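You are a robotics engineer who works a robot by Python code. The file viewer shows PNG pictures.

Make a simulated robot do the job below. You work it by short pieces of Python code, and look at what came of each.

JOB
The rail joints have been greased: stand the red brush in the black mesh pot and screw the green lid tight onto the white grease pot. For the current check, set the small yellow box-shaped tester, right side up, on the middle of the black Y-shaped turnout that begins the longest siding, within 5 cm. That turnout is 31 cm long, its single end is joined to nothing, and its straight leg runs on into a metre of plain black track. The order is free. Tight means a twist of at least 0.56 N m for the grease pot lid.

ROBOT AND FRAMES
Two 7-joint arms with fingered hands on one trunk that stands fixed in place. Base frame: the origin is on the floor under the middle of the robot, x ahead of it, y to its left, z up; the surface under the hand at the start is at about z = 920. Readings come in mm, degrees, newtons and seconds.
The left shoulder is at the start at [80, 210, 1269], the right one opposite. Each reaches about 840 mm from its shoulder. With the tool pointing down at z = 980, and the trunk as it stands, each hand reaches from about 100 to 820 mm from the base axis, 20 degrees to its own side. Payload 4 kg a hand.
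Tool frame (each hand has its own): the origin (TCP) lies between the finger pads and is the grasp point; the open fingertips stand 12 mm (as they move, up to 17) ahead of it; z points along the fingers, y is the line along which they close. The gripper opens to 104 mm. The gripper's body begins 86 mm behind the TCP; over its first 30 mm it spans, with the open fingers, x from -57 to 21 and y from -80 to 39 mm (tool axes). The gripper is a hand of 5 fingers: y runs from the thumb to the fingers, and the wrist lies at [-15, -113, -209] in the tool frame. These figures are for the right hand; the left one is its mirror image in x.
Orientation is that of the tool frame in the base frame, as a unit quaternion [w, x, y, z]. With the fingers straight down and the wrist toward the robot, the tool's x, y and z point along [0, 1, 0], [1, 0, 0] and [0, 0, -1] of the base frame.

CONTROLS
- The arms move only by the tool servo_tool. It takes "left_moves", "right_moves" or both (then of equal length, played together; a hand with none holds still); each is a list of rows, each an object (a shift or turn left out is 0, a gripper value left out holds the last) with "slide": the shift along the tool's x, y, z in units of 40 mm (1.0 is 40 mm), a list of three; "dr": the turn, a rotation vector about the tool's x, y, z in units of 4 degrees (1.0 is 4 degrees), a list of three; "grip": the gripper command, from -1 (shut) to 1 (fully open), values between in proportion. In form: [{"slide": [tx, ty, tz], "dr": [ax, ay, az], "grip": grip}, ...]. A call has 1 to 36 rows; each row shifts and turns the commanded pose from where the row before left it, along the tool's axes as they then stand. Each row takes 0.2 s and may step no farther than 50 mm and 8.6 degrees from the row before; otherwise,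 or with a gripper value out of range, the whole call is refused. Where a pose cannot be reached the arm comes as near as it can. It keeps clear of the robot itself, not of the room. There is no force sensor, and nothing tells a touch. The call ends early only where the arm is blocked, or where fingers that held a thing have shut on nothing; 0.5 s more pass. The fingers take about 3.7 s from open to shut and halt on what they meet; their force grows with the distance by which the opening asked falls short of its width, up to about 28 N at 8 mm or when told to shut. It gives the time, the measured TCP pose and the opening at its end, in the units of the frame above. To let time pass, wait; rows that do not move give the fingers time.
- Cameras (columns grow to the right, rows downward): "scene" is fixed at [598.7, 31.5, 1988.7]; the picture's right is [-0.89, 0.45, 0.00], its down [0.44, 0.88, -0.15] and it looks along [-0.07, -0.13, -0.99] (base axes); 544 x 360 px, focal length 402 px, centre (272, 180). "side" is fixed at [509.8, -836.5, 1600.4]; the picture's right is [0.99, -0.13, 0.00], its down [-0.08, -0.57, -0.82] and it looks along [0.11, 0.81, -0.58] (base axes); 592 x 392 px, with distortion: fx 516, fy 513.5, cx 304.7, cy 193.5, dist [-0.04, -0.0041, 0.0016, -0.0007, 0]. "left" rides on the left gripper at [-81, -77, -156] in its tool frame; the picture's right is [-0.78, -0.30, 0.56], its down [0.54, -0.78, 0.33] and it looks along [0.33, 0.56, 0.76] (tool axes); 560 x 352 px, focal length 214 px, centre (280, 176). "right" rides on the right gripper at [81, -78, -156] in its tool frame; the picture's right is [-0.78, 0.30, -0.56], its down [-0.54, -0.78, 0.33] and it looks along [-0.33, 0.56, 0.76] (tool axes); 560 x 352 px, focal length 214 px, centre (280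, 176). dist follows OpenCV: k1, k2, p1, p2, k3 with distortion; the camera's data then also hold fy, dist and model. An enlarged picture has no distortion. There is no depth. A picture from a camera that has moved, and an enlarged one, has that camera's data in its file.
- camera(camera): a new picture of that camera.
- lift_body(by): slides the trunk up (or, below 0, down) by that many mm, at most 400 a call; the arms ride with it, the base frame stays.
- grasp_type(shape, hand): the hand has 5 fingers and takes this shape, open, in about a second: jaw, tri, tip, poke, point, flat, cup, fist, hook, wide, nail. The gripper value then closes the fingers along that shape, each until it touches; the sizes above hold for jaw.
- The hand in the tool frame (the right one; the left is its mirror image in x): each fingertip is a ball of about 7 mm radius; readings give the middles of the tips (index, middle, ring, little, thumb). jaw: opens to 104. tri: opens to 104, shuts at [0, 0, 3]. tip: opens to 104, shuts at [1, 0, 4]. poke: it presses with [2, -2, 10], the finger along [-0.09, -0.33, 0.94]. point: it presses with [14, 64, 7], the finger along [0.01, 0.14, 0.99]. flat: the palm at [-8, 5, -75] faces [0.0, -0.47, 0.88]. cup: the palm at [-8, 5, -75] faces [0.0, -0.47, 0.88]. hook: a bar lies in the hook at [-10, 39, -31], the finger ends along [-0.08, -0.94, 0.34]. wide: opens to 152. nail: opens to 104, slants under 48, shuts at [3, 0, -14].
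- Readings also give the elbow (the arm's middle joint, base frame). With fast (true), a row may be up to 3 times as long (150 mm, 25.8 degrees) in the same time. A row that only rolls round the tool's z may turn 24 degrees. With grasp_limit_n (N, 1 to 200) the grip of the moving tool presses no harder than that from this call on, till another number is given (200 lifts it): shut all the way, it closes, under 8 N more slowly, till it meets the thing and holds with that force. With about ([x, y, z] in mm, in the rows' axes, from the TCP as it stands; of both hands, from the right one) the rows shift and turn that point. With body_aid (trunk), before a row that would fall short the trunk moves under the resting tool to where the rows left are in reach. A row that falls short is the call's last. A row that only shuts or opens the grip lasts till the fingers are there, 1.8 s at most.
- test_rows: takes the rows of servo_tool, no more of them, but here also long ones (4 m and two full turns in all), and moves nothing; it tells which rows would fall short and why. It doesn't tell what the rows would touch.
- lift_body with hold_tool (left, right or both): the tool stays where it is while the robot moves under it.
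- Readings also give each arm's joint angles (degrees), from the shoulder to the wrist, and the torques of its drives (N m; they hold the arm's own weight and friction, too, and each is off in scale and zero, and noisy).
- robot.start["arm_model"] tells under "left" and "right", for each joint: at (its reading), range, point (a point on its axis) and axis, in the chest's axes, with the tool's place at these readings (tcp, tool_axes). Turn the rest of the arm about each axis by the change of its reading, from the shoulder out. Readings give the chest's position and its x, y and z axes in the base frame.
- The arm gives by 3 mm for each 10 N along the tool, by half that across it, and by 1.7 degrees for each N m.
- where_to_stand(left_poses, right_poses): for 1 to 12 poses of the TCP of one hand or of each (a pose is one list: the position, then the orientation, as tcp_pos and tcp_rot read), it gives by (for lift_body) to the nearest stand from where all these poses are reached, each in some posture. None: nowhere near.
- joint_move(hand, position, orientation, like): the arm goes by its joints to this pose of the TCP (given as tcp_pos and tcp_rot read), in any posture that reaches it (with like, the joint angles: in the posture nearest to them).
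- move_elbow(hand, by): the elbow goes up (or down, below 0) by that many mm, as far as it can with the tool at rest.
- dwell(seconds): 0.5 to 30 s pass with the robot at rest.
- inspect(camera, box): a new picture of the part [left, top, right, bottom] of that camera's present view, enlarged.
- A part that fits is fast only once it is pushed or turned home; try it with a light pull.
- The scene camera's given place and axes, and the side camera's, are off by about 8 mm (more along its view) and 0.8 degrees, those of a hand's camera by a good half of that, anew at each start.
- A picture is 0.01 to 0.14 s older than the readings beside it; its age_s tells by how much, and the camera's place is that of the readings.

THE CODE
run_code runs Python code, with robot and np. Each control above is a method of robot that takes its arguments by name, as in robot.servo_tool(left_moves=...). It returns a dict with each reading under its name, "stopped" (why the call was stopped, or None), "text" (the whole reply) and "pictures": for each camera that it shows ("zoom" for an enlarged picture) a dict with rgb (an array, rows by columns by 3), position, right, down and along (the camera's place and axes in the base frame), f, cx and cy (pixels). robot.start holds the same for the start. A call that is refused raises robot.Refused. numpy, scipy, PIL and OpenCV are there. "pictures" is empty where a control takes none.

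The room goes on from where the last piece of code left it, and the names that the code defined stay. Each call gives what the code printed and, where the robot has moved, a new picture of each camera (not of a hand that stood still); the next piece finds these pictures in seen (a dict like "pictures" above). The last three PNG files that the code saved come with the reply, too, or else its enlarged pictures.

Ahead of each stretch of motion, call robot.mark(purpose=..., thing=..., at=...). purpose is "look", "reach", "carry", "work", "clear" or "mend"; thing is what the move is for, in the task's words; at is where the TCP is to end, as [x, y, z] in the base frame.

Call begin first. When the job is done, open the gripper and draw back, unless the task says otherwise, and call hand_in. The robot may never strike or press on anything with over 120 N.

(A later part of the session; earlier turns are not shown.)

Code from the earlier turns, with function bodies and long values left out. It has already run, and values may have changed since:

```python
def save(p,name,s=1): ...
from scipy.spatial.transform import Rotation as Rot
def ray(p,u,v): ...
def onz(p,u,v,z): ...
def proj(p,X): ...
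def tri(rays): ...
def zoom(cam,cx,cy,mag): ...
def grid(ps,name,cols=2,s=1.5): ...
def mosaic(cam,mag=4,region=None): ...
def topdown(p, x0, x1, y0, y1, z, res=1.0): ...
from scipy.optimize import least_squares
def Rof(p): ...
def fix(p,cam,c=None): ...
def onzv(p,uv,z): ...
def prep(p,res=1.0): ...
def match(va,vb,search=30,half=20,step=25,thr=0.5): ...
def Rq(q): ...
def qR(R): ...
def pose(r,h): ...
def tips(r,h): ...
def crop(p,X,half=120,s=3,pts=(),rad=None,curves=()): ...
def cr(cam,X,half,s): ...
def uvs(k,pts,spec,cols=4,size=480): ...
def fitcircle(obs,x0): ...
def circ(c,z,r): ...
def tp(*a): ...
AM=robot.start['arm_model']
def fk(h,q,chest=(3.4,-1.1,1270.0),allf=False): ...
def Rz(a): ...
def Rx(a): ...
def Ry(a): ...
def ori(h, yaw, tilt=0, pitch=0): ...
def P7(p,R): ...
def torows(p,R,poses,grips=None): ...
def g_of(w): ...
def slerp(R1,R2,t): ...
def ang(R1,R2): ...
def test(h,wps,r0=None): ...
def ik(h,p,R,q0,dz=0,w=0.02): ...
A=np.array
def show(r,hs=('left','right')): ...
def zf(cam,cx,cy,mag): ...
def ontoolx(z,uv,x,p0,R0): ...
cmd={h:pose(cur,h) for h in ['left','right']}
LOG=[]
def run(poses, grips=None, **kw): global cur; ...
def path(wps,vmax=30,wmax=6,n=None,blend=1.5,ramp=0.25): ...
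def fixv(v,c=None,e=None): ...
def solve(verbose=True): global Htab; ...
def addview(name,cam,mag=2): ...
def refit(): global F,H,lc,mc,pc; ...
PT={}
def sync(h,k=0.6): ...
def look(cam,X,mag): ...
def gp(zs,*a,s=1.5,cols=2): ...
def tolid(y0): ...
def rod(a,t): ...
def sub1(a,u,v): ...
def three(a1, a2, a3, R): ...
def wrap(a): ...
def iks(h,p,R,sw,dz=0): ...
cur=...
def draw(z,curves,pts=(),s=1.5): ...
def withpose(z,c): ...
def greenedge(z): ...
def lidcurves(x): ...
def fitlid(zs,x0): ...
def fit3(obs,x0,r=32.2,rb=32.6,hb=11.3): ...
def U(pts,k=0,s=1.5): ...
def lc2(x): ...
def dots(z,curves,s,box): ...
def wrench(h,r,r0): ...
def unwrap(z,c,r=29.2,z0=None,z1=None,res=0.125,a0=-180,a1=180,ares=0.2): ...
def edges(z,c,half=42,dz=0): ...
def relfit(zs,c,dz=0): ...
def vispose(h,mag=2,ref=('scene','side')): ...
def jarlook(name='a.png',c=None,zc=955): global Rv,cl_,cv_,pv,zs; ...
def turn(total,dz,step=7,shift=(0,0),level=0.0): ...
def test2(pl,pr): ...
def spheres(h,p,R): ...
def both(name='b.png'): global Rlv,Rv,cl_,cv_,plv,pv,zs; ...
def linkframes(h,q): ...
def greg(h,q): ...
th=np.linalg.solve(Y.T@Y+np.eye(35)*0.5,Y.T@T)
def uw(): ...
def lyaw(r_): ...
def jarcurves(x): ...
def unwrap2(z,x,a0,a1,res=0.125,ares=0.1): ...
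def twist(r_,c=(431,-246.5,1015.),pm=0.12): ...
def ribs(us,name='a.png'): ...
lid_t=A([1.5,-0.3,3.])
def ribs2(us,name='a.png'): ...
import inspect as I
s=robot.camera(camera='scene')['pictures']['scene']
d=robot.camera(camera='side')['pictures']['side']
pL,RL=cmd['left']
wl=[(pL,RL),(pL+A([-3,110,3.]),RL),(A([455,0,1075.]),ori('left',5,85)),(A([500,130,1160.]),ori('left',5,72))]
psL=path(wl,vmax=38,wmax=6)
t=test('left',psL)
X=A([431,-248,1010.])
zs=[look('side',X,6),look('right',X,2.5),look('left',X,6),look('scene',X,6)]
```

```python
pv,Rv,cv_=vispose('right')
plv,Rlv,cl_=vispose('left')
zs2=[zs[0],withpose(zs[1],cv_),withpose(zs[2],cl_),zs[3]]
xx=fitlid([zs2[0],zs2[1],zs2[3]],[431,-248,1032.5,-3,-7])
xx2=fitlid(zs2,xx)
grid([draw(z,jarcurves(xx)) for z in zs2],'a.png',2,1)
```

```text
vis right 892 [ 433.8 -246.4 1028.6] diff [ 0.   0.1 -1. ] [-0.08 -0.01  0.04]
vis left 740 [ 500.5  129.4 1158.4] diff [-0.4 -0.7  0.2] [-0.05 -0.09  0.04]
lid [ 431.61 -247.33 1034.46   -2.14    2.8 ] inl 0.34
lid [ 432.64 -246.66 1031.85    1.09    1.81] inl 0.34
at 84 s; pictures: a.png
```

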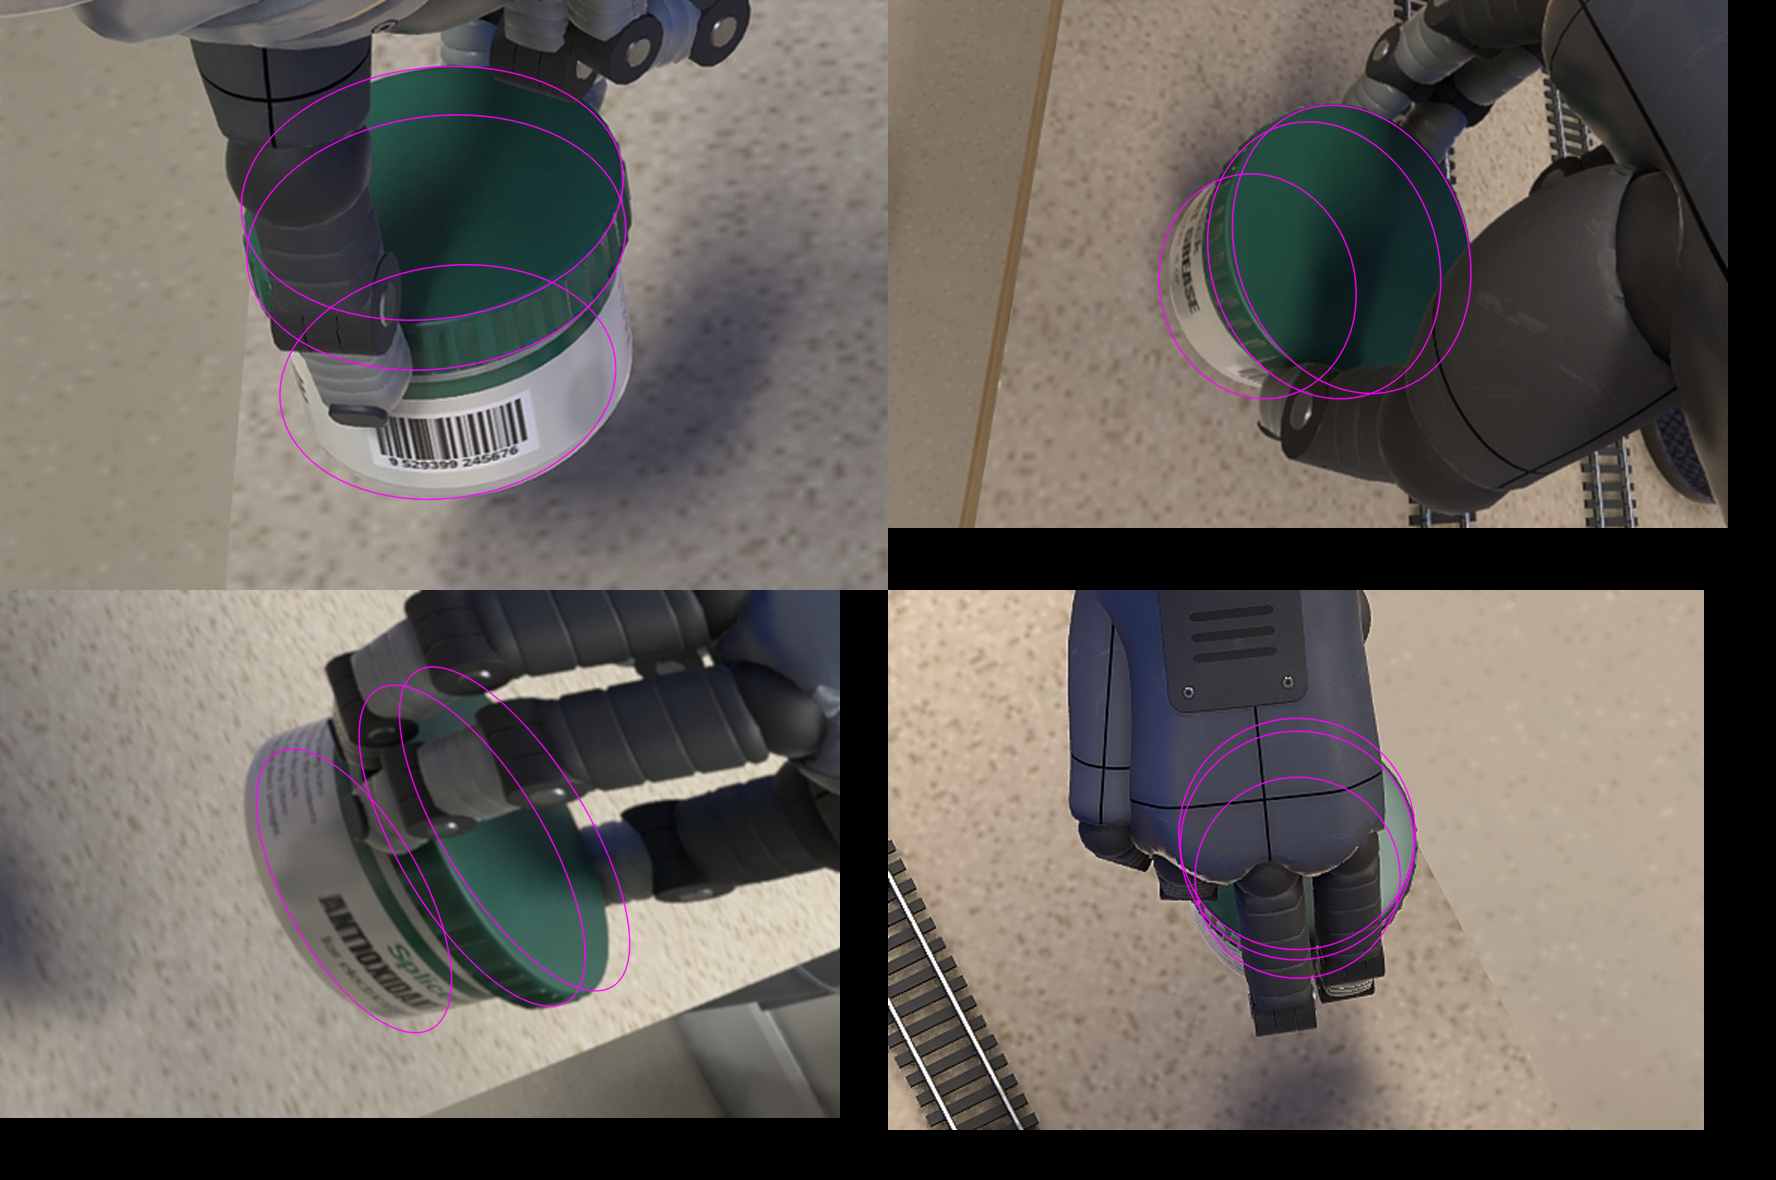

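```python
def g2p(k,u,v,w=888,h=588,s=1.5): return ((u-(k%2)*w+0.5)/s-0.5,(v-(k//2)*h+0.5)/s-0.5)
def fitpot(zs,O,x0):
    def f(x):
        Rl=Rot.from_rotvec(np.radians([x[3],x[4],0])).as_matrix(); out=[]
        for k,kind,uv in O:
            zz,rr=(0,31.8) if kind=='t' else (-x[5],29.0)
            t=np.linspace(0,2*np.pi,2000); C=np.stack([rr*np.cos(t),rr*np.sin(t),np.full_like(t,zz)],1)@Rl.T+x[:3]
            P=proj(zs[k],C); sc=((x[:3]-zs[k]['position'])@zs[k]['along'])/zs[k]['f']
            for u in uv:
                q=A(g2p(k,*u)); i=np.argmin(np.linalg.norm(P[:-1]-q,axis=1)); d=P[i+1]-P[i]; d/=np.linalg.norm(d)
                out.append(sc*(d[0]*(q-P[i])[1]-d[1]*(q-P[i])[0]))
        return np.r_[out,(x[5]-44.5)*0.3]
    s=least_squares(f,x0,diff_step=None,x_scale=1,loss='soft_l1',f_scale=0.5); print(np.round(s.x,2),np.round(s.fun,1)); return s.x
O=[(0,'t',[(450,66),(380,80),(610,130),(621,180),(600,240),(560,282),(500,310),(430,325),(248,205)]),
(0,'b',[(632,360),(615,410),(575,450),(520,482),(450,496),(380,483),(325,450)]),
(1,'t',[(1335,104),(1290,117),(1245,160),(1226,220),(1237,290),(1275,350),(1440,165),(1467,235)]),
(1,'b',[(1170,260),(1180,215),(1180,320),(1215,368)]),
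(2,'t',[(440,860),(470,925),(520,978),(570,995),(605,965),(605,915),(575,835)]),
(2,'b',[(246,790),(260,745),(260,870),(300,945),(350,998),(390,1015)])]
xp=fitpot(zs2,O,[431,-248,1032.5,-1,-5,44.5])
grid([draw(z,jarcurves(xp)) for z in zs2],'a.png',2,1)
```

```text
[ 431.75 -246.05 1032.     -0.42   -1.44   43.3 ] [ 0.4  0.4  0.1 -0.   0.4  0.7  0.1 -0.3  0.3 -0.1  0.1 -0.1  0.3  0.3 -0.4 -0.1  0.1 -0.7 -0.8 -0.3 -0.   0.4  0.4  0.1 -0.2  0.6 -0.3  0.2  0.1  2.1  2.1  0.7  0.7  0.6 -0.7 -0.  -0.6  0.5  0.
 -0.4 -0.4 -0.4]
at 84 s; pictures: a.png
```

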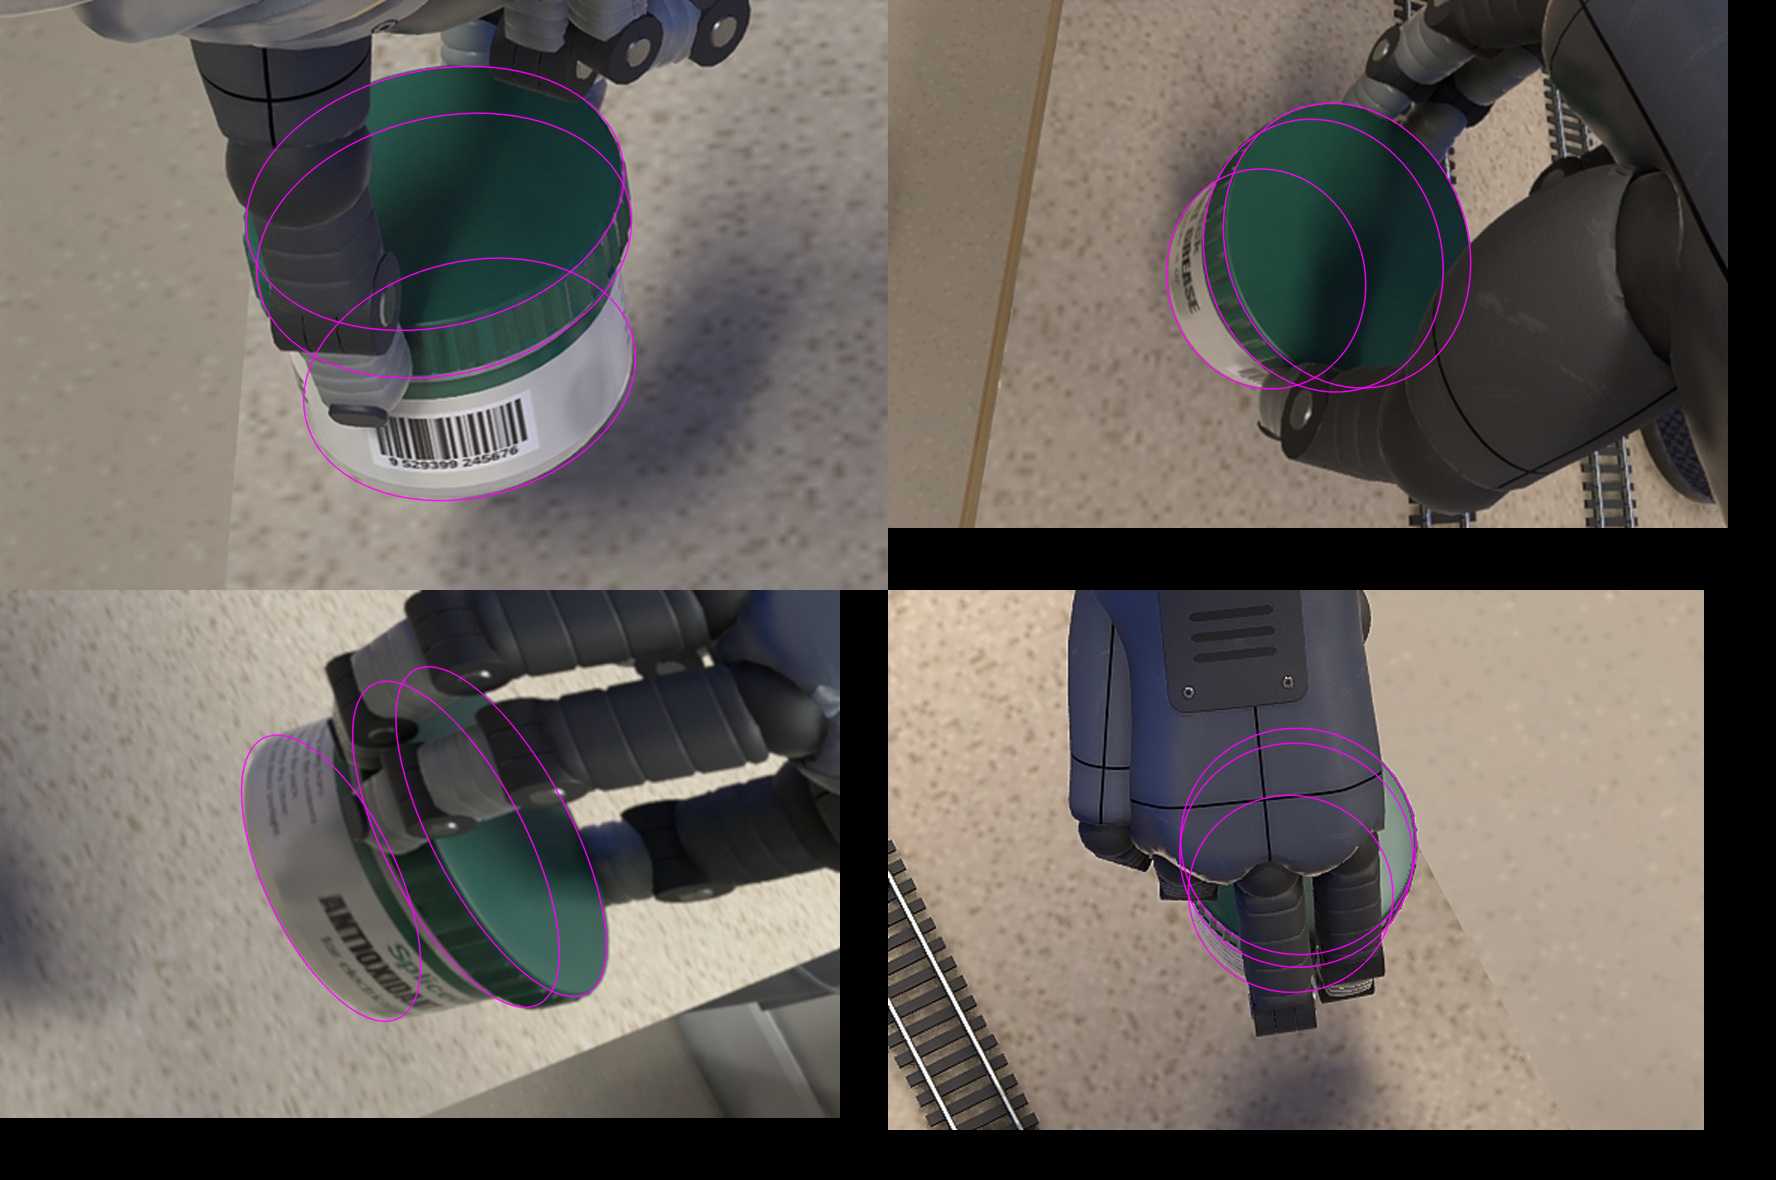

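```python
p0,R0=cmd['right']
c0=xp[:3]+(p0-pv)     # lid top centre in commanded terms
Rlev=Rot.from_rotvec(np.radians([0.6,1.6,0])).as_matrix()
R1=Rz(-42)@Rlev@R0
ct=R0.T@(c0-p0)
c1=A([426.0,-247.5,967.0])+(p0-pv)
p1=c1-R1@ct
ps=path([(p0,R0),(p1+A([0,0,9.]),R1)],vmax=12,wmax=6)+[(p1+A([0,0,z]),R1) for z in (6,3.5,1.5,0)]
t=test('right',ps); print(len(ps),t,p1,np.round(R1,3))
print([np.round(p[2],1) for p,_ in ps])
```

```text
14 every row is in reach [ 425.83021232 -249.0949597   962.9770295 ] [[-0.455  0.891 -0.005]
 [ 0.889  0.455  0.05 ]
 [ 0.047  0.018 -0.999]]
[np.float64(1026.5), np.float64(1022.1), np.float64(1015.0), np.float64(1007.5), np.float64(1000.0), np.float64(992.5), np.float64(985.1), np.float64(978.0), np.float64(973.5), np.float64(972.0), np.float64(969.0), np.float64(966.5), np.float64(964.5), np.float64(963.0)]
at 84 s; pictures: scene, side
```

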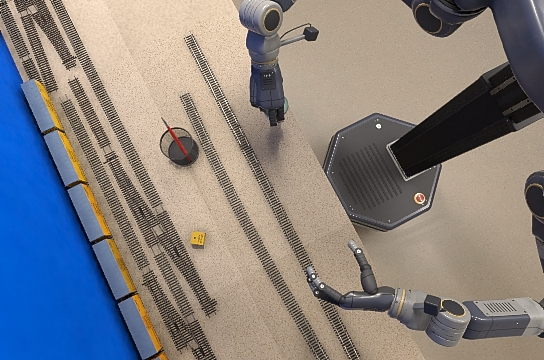

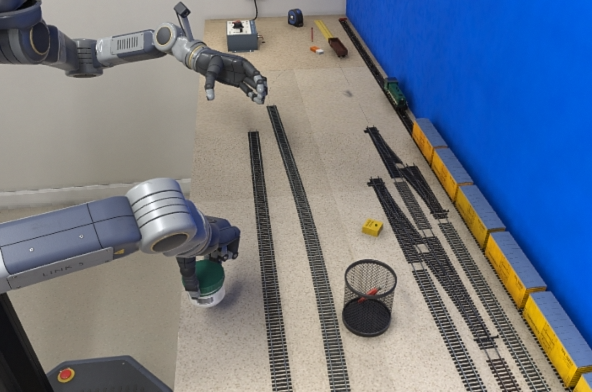

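```python
robot.mark(purpose='carry',thing='white grease pot',at=[float(round(v)) for v in p1])
run({'right':ps})
print(wrench('right',cur,greg('right',cur['right_joint angles'])@th))
pv,Rv,cv_=vispose('right')
X=A([426,-247.5,945.])
zs2=[look('side',X,6),withpose(look('right',X,2.5),cv_),withpose(look('left',X,6),vispose('left')[2]),look('scene',X,6)]
grid(zs2,'a.png',2,1.5)
```

```text
right rows 14 t 87.0 stopped None at [ 426.5 -249.3  964. ] err [ 0.7 -0.2  1. ] [-0.38  0.03  0.26] w 47.9
   tips [[8.7, 34.1, 4.1], [-7.9, 33.6, 2.7], [-25.2, -3.8, -65.7], [-37.8, -5.7, -70.1], [0.9, -36.9, 3.1]] 
   q [78.2, 92.1, -114.9, 114.1, 72.5, -29.0, 17.0] tq [0.02, 9.0, 5.91, 1.69, -0.14, 0.8, 0.07] elbow [126.0, -506.7, 1286.3] chest [2.9, -0.2, 1270.2]
  wrench on right F [ 0.3 -0.5 -1.7] M [ 0.25 -0.05  0.14]
[ 0.27887293 -0.49052303 -1.71513548  0.24812809 -0.04513143  0.14450433]
vis right 343 [ 426.7 -249.   963.9] diff [ 0.2  0.3 -0.1] [ 0.03  0.11 -0.  ]
vis left 697 [ 500.4  129.6 1158.5] diff [-0.5 -0.7  0.3] [-0.04 -0.09  0.04]
at 87 s; pictures: scene, right, side, a.png
```

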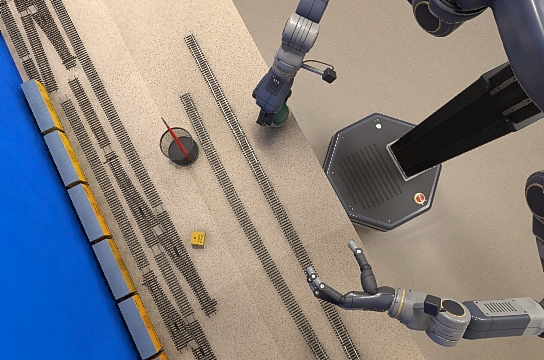

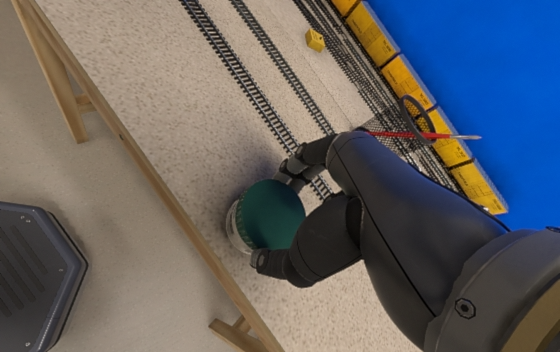

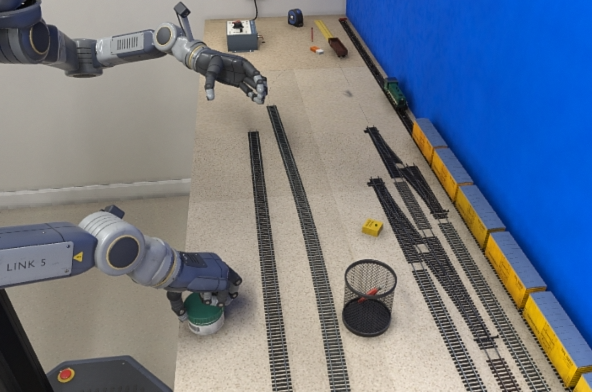

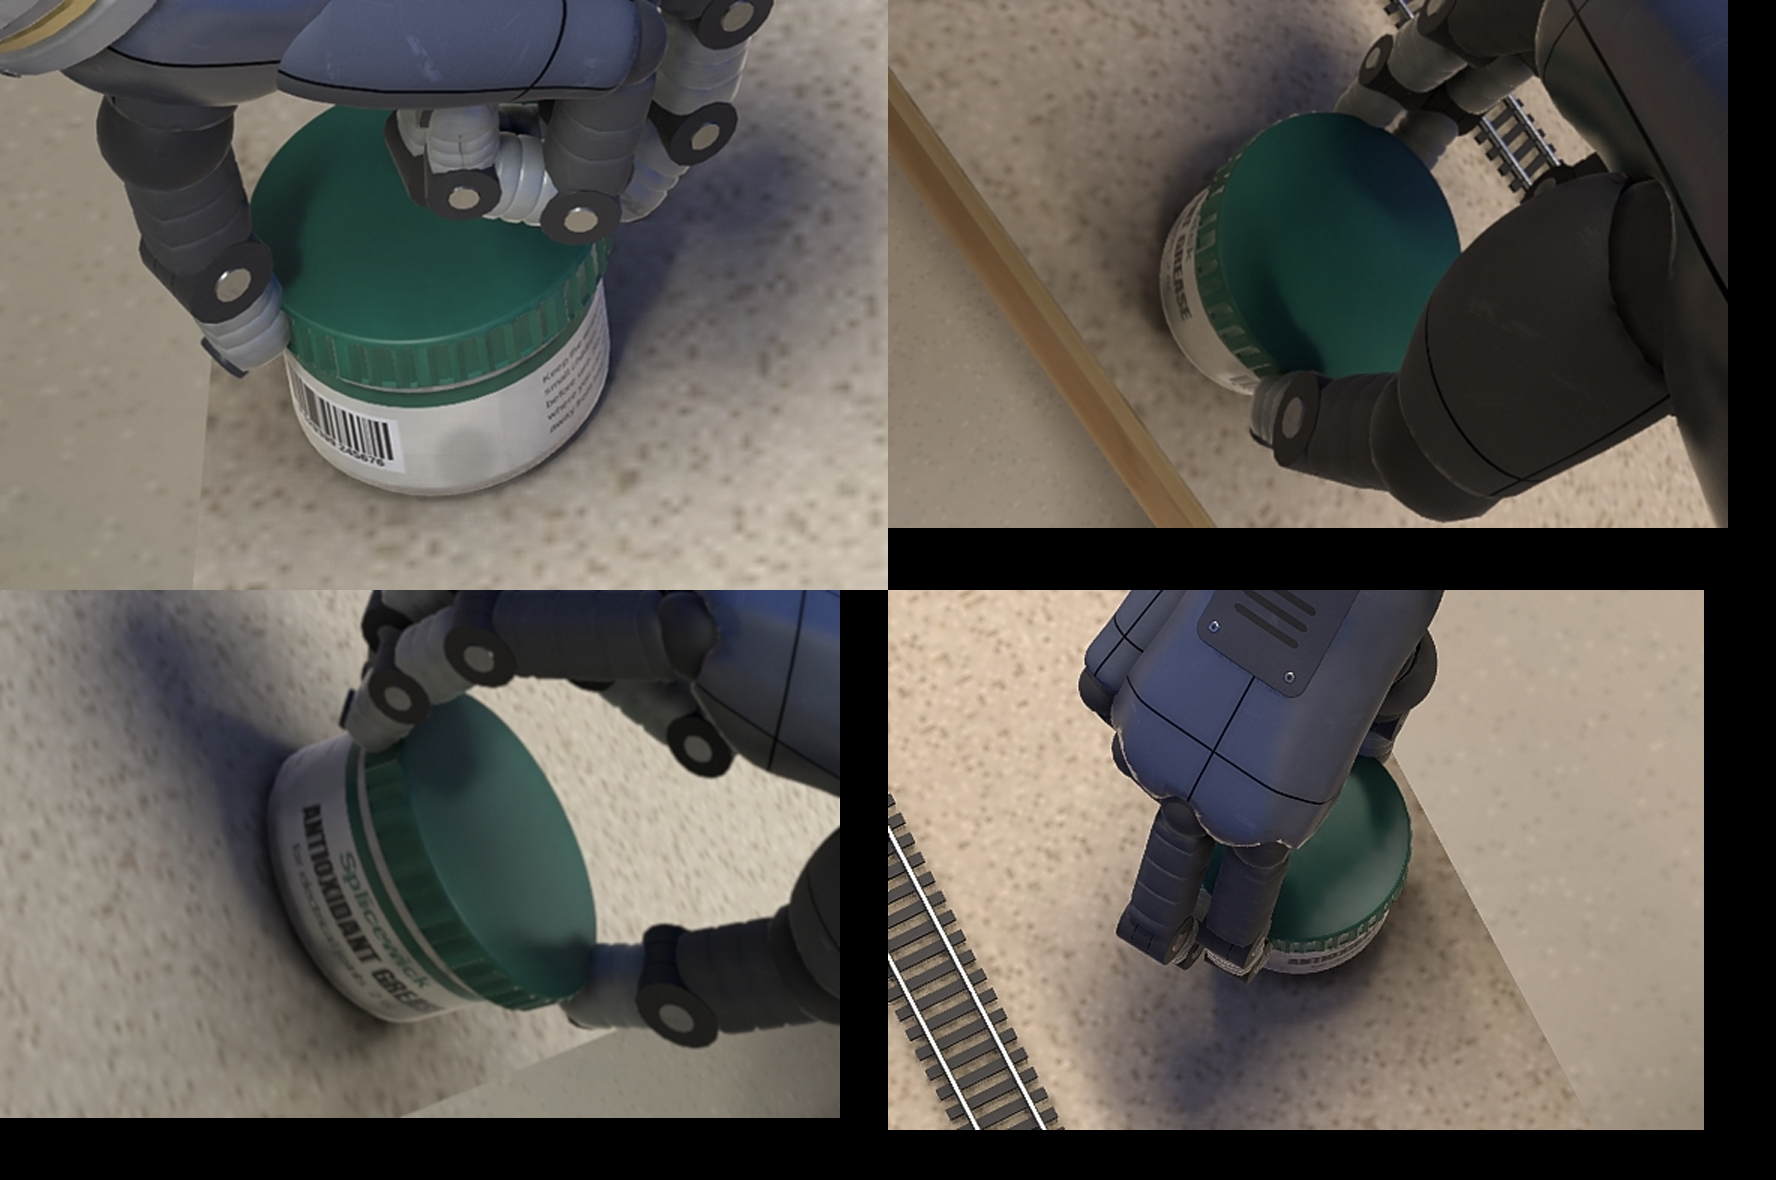

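```python
Rt=ori('right',-34,36,4)
pk=A([754.2,-47.3,931.0])-Rt@A([1,0,3.5]); pl_=pk+A([815.2-754.2,-7.9+47.3,4.3])
print(pk,pl_)
for nm,p,dz in (('hover',pk+A([-10,-8,120]),0),('pre',pk+A([-10,-8,40]),-80),('pick',pk,-80),('place',pl_,-80),('place+20',pl_+A([0,0,20]),-80)):
    print(nm)
    for sw in (0,20,40,60,80,100):
        for q,mg,e in iks('right',p,Rt,sw,dz):
            if mg>0: print('   ',sw,np.round(q),round(mg),np.round(e))
p0,R0=cmd['right']
wr=[(p0,R0),(p0+A([0,0,45.]),R0),(A([560,-170,1065.]),slerp(R0,Rt,0.5)),(pk+A([-10,-8,120]),Rt)]
ps=path(wr,vmax=36,wmax=6); print(len(ps),test('right',ps))
def P7_(p,R): 
    q=Rot.from_matrix(R).as_quat(); return [float(v) for v in np.r_[p,q[3],q[:3]]]
print(robot.where_to_stand(right_poses=[P7_(pk,Rt),P7_(pl_,Rt)])['text'][:400])
print(test('right',[(pk,Rt),(pl_,Rt)]))
```

```text
[752.46744562 -49.58871806 933.23830851] [813.46744562 -10.18871806 937.53830851]
hover
    0 [-13.  53.   0.  60. -10. -60.  59.] 55 [ 301. -159. 1072.]
    20 [ -1.  55. -24.  60.   2. -61.  70.] 54 [ 315. -215. 1082.]
    40 [  9.  61. -47.  60.  14. -60.  81.] 55 [ 330. -263. 1111.]
    60 [ 15.  69. -67.  60.  25. -56.  92.] 55 [ 343. -298. 1155.]
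    60 [  15.   69.  -67.   60. -155.   56.  -88.] 9 [ 343. -298. 1155.]
    80 [ 17.  79. -85.  60.  36. -51. 103.] 45 [ 355. -316. 1209.]
    80 [  17.   79.  -85.   60. -144.   51.  -77.] 20 [ 355. -316. 1209.]
    100 [  17.   88. -102.   60.   47.  -45.  113.] 36 [ 362. -314. 1266.]
    100 [  17.   88. -102.   60. -133.   45.  -67.] 31 [ 362. -314. 1266.]
pre
    0 [-13.  53.   0.  60. -10. -60.  59.] 55 [ 301. -159.  992.]
    20 [ -1.  55. -24.  60.   2. -61.  70.] 54 [ 315. -215. 1002.]
    40 [  9.  61. -47.  60.  14. -60.  81.] 55 [ 330. -263. 1031.]
    60 [ 15.  69. -67.  60.  25. -56.  92.] 55 [ 343. -298. 1075.]
    60 [  15.   69.  -67.   60. -155.   56.  -88.] 9 [ 343. -298. 1075.]
    80 [ 17.  79. -85.  60.  36. -51. 103.] 45 [ 355. -316. 1129.]
    80 [  17.   79.  -85.   60. -144.   51.  -77.] 20 [ 355. -316. 1129.]
    100 [  17.   88. -102.   60.   47.  -45.  113.] 36 [ 362. -314. 1186.]
    100 [  17.   88. -102.   60. -133.   45.  -67.] 31 [ 362. -314. 1186.]
pick
    0 [-13.  52.   0.  53. -11. -53.  61.] 51 [ 297. -158.  989.]
    20 [ -3.  54. -24.  53.  -0. -54.  72.] 51 [ 311. -208.  998.]
    40 [  6.  59. -47.  53.  11. -53.  83.] 51 [ 327. -251. 1023.]
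    60 [ 12.  66. -68.  53.  22. -51.  94.] 51 [ 343. -283. 1063.]
    60 [  12.   66.  -68.   53. -158.   51.  -86.] 6 [ 343. -283. 1063.]
    80 [ 14.  75. -86.  53.  33. -46. 105.] 49 [ 357. -298. 1112.]
    80 [  14.   75.  -86.   53. -147.   46.  -75.] 17 [ 357. -298. 1112.]
    100 [  13.   84. -104.   53.   44.  -41.  115.] 40 [ 367. -296. 1163.]
    100 [  13.   84. -104.   53. -136.   41.  -65.] 28 [ 367. -296. 1163.]
place
    0 [-16.  71.   0.  19. -18. -39.  70.] 17 [ 346. -134. 1072.]
    0 [ -16.   71.    0.   19.  162.   39. -110.] 2 [ 346. -134. 1072.]
    20 [-12.  71. -21.  19.  -2. -39.  75.] 17 [ 353. -157. 1076.]
    40 [-10.  73. -41.  19.  14. -39.  80.] 17 [ 361. -176. 1088.]
    60 [ -7.  76. -62.  19.  30. -38.  85.] 17 [ 368. -190. 1106.]
    60 [  -7.   76.  -62.   19. -150.   38.  -95.] 14 [ 368. -190. 1106.]
    80 [ -6.  79. -82.  19.  46. -36.  89.] 17 [ 374. -197. 1128.]
    80 [  -6.   79.  -82.   19. -134.   36.  -91.] 17 [ 374. -197. 1128.]
    100 [  -7.   82. -101.   19.   63.  -33.   92.] 17 [ 378. -196. 1151.]
    100 [  -7.   82. -101.   19. -117.   33.  -88.] 17 [ 378. -196. 1151.]
place+20
    0 [-16.  71.   0.  21. -17. -42.  68.] 19 [ 347. -134. 1076.]
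    0 [ -16.   71.    0.   21.  163.   42. -112.] 1 [ 347. -134. 1076.]
    20 [-12.  72. -21.  21.  -1. -42.  74.] 19 [ 355. -158. 1080.]
    40 [ -9.  74. -41.  21.  15. -42.  79.] 19 [ 363. -180. 1093.]
    60 [ -6.  77. -62.  21.  30. -40.  84.] 19 [ 370. -195. 1113.]
    60 [  -6.   77.  -62.   21. -150.   40.  -96.] 14 [ 370. -195. 1113.]
    80 [ -5.  80. -82.  21.  47. -38.  89.] 19 [ 376. -203. 1137.]
    80 [  -5.   80.  -82.   21. -133.   38.  -91.] 19 [ 376. -203. 1137.]
    100 [  -5.   84. -101.   21.   63.  -35.   92.] 19 [ 379. -202. 1163.]
    100 [  -5.   84. -101.   21. -117.   35.  -88.] 19 [ 379. -202. 1163.]
17 every row is in reach
by: None
right hand would fall short: row 2 (row 2: joint 4 at its end (1 is at the shoulder); short by 4.0 mm and 0.0 degrees; the last pose is in reach with the trunk moved by -50.0 mm; with body_aid the robot looks for a place from which the rows are in reach)
at 87 s; pictures: scene, side
```

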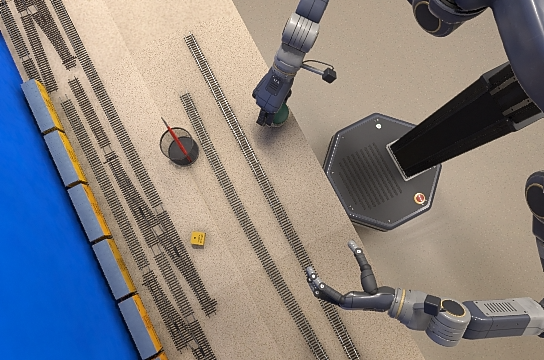

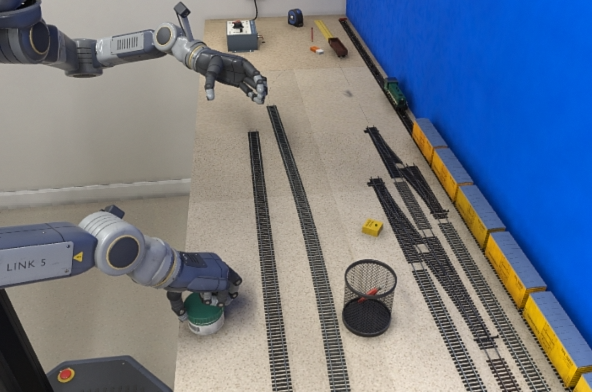

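```python
p0,R0=cmd['right']
pd=p0+A([0,0,-0.7])
up=[(pd+A([0,0,5.]),R0),(pd+A([0,0,18.]),R0),(pd+A([3,2,36.]),slerp(R0,Rt,0.02)),(pd+A([10,7,52.]),slerp(R0,Rt,0.06))]
robot.mark(purpose='clear',thing='white grease pot',at=[float(round(v)) for v in up[-1][0]])
run({'right':[(pd,R0),(pd,R0)]+up},{'right':[-1]+[g_of(84)]*5})
X=A([426,-247.5,945.])
zs2=[look('side',X,6),look('right',X,2.5),look('left',X,6),look('scene',X,6)]
grid([draw(z,jarcurves(A([426,-247.5,967,0,0]))[:1]) for z in zs2],'a.png',2,1)
```

```text
right rows 6 t 90.1 stopped None at [ 437.6 -241.7 1014.1] err [ 1.8  0.4 -0.2] [-0.15 -0.19  0.24] w 81.3
   tips [[9.2, 48.2, 4.2], [-7.9, 49.4, 3.1], [-25.5, -6.6, -54.8], [-36.6, -8.6, -62.0], [0.6, -50.6, 3.1]] 
   q [78.6, 98.0, -107.8, 116.3, 80.1, -31.5, 20.4] tq [0.66, 9.66, 6.0, 0.84, -0.07, 0.76, -0.01] elbow [117.1, -499.9, 1316.3] chest [2.6, 0.3, 1268.7]
at 90 s; pictures: scene, right, side, a.png
```

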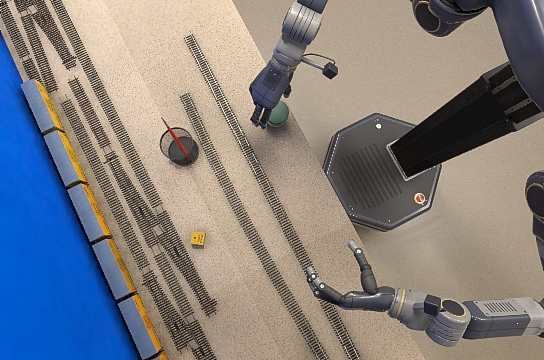

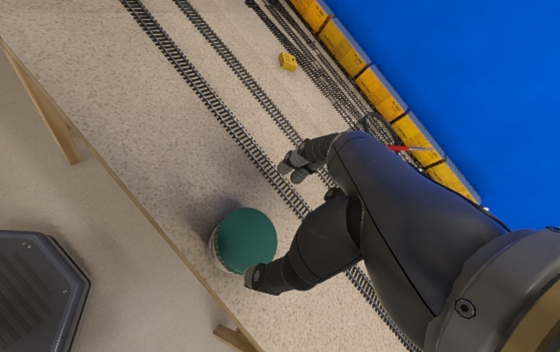

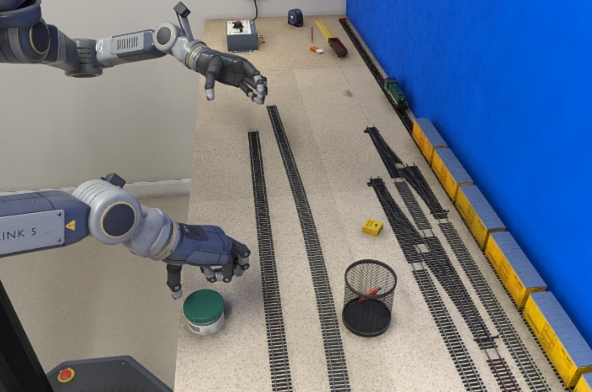

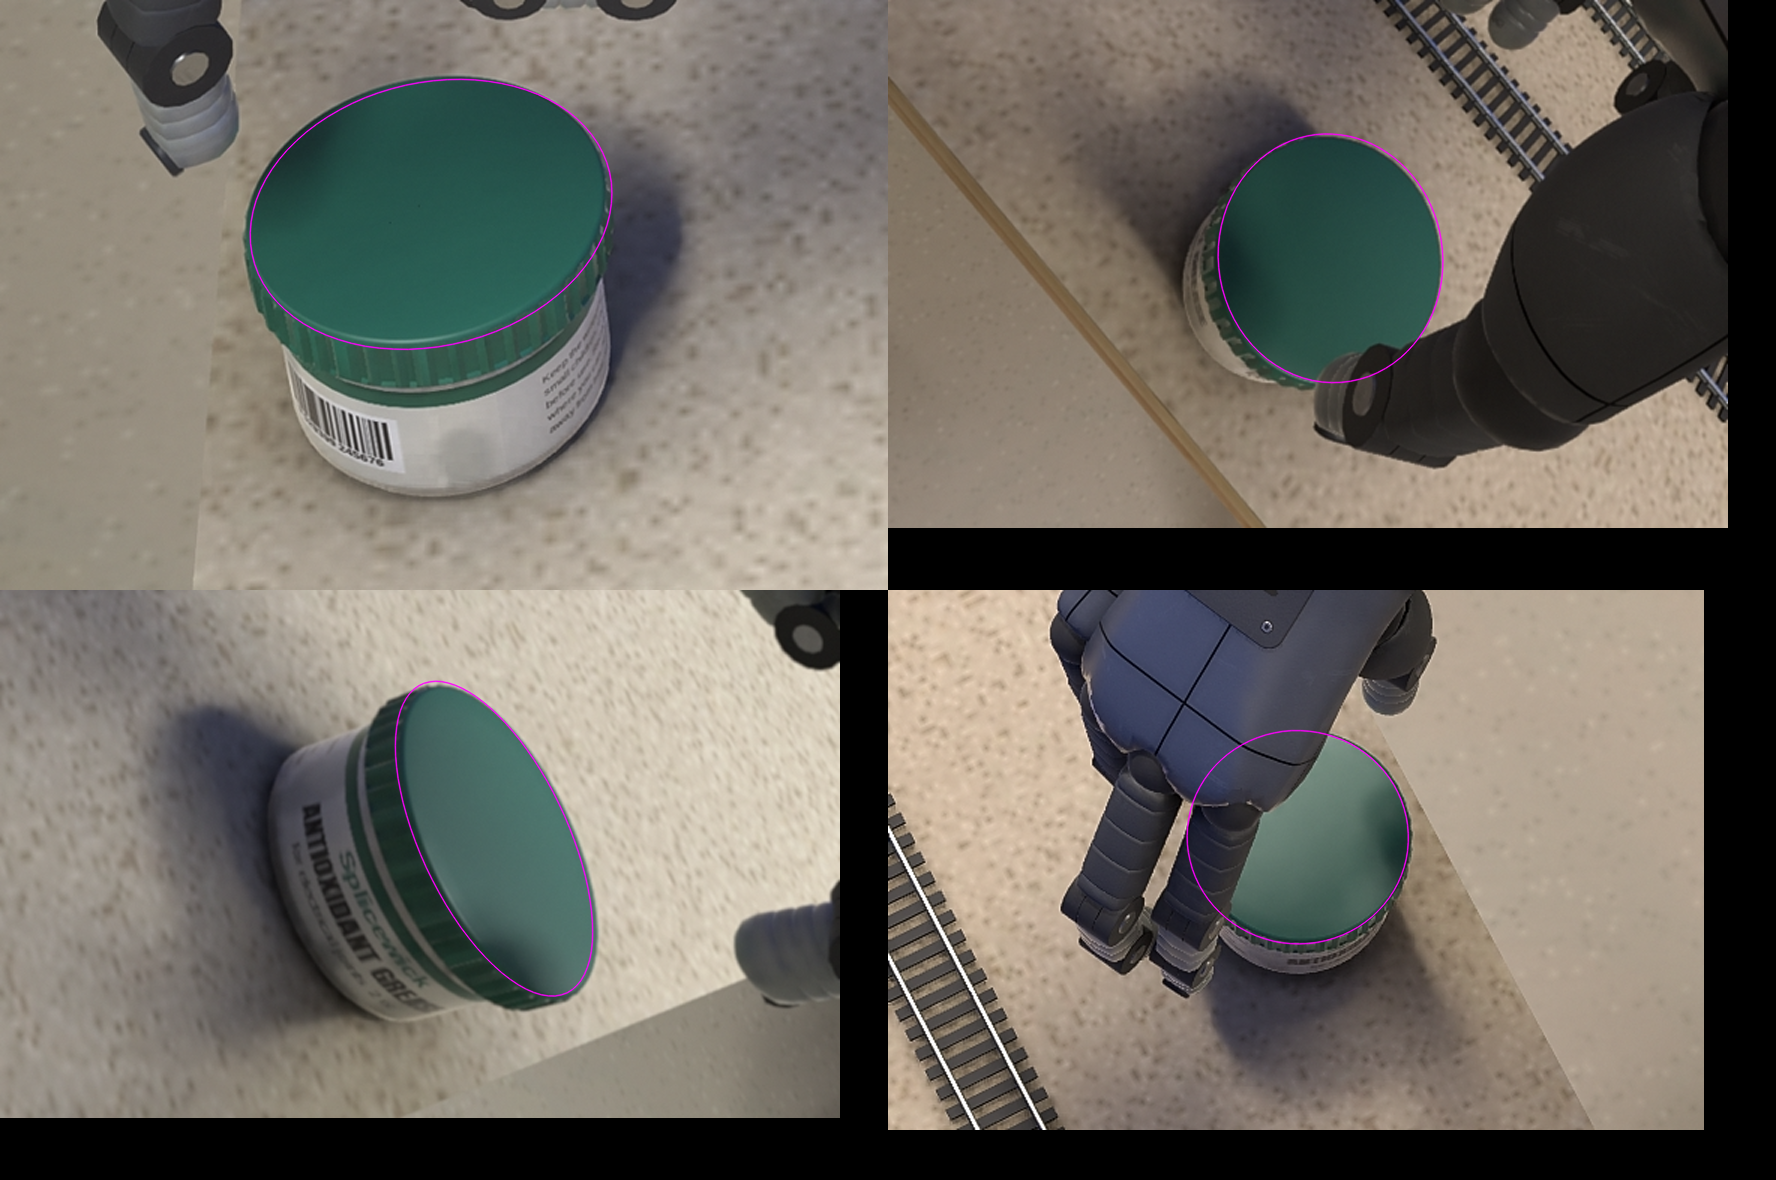

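```python
robot.mark(purpose='reach',thing='small yellow box-shaped tester',at=[float(round(v)) for v in pk])
cur=robot.grasp_type(shape='tip',hand='right'); LOG.append(cur); show(cur,('right',))
p0,R0=cmd['right']
hov=pk+A([-6,-6,120])
wr=[(p0,R0),(A([570,-160,1050.]),slerp(R0,Rt,0.5)),(hov,Rt)]
ps=path(wr,vmax=38,wmax=6.5); t=test('right',ps); print(len(ps),t)
if t.startswith('every'):
    run({'right':ps},{'right':g_of(56)})
```

```text
t 91.0 stopped None chest [2.6, 0.3, 1268.7]
  right tcp_pos [437.5, -242.1, 1014.6]
  right tcp_rot [-0.02, 0.545, 0.837, 0.037]
  right width 90.3
  right fingertips [[-0.6, 57.6, 2.1], [-9.5, -3.2, -43.3], [-25.5, -6.6, -54.8], [-36.6, -8.6, -62.0], [0.0, -59.1, 2.6]]
  right joint angles [78.7, 98.1, -107.8, 116.3, 80.3, -31.6, 20.2]
  right joint torques [0.01, 9.61, 5.67, 0.89, -0.03, 0.82, 0.02]
  right elbow [116.5, -506.0, 1317.2]
14 every row is in reach
right rows 14 t 95.0 stopped None at [ 748.1  -55.6 1053.6] err [ 1.6 -0.   0.4] [-0.34  0.01 -0.09] w 54.7
   tips [[0.6, 35.3, 3.1], [-8.6, -3.8, -47.0], [-25.5, -6.6, -54.8], [-37.6, -8.5, -61.9], [0.0, -36.0, 2.6]] 
   q [17.2, 79.7, -86.3, 59.7, 37.4, -51.0, 103.7] tq [0.15, 14.93, 5.03, 2.28, -0.75, 0.57, 0.0] elbow [355.2, -314.1, 1215.7] chest [3.8, 1.3, 1269.2]
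at 95 s; pictures: scene, right, side
```

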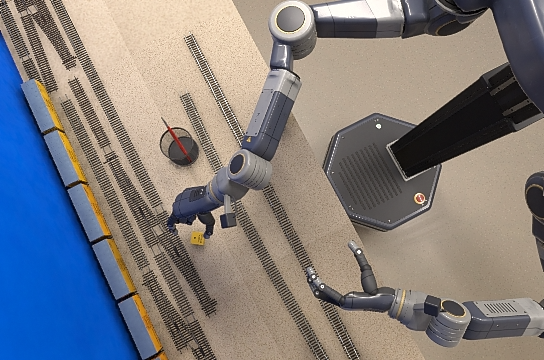

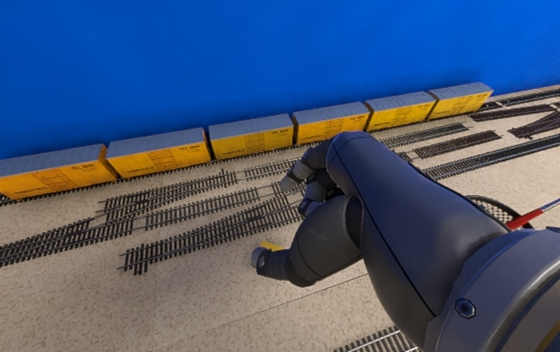

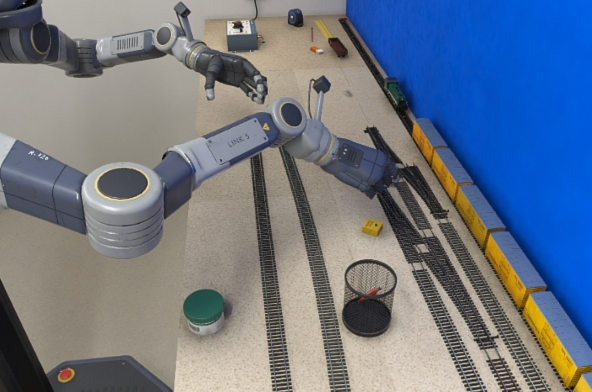

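```python
c_before=A(cur['chest position']); pb={h:pose(cur,h)[0] for h in ('left','right')}
cur=robot.lift_body(by=-85); LOG.append(cur); show(cur,('right','left'))
for h in ('left','right'): cmd[h]=(cmd[h][0]+A([0,0,-85.]),cmd[h][1])
pv,Rv,cv_=vispose('right')
print(cmd['right'][0])
X=A([752,-60,950.])
zs2=[look('side',X,6),withpose(look('right',PT['tester'],3),cv_),withpose(look('left',X,4),vispose('left')[2]),look('scene',X,6)]
grid(zs2,'a.png',2,1.5)
```

```text
t 96.6 stopped None chest [2.7, 0.9, 1184.5]
  right tcp_pos [744.5, -56.6, 967.9]
  right tcp_rot [-0.115, 0.834, 0.456, 0.288]
  right width 54.7
  right fingertips [[0.6, 35.3, 3.1], [-8.6, -3.8, -47.0], [-25.5, -6.6, -54.8], [-37.6, -8.5, -61.9], [0.0, -36.0, 2.6]]
  right joint angles [17.2, 80.1, -86.9, 59.8, 37.7, -50.9, 104.0]
  right joint torques [-0.18, 14.9, 4.78, 1.33, -0.84, 0.65, 0.08]
  right elbow [356.2, -317.5, 1131.8]
  left tcp_pos [499.1, 129.0, 1074.5]
  left tcp_rot [0.436, 0.546, 0.594, -0.399]
  left width 83.3
  left fingertips [[-5.6, 49.7, 3.8], [10.7, 48.8, 4.5], [26.9, 50.2, 0.5], [41.9, 49.5, -14.9], [0.4, -49.5, 3.3]]
  left joint angles [77.5, 62.0, -83.8, 109.6, 100.1, -34.0, 43.8]
  left joint torques [1.34, 10.38, 3.47, 2.28, 0.36, 1.16, -0.06]
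  left elbow [114.1, 470.9, 1043.4]
vis right 162 [745.4 -54.7 968.8] diff [0.9 1.9 0.9] [0.14 0.12 0.1 ]
[746.46744562 -55.58871806 968.23830851]
vis left 798 [ 499.8  130.6 1073.8] diff [ 0.7  1.6 -0.7] [ 0.01 -0.08  0.13]
at 97 s; pictures: scene, right, left, side, a.png
```

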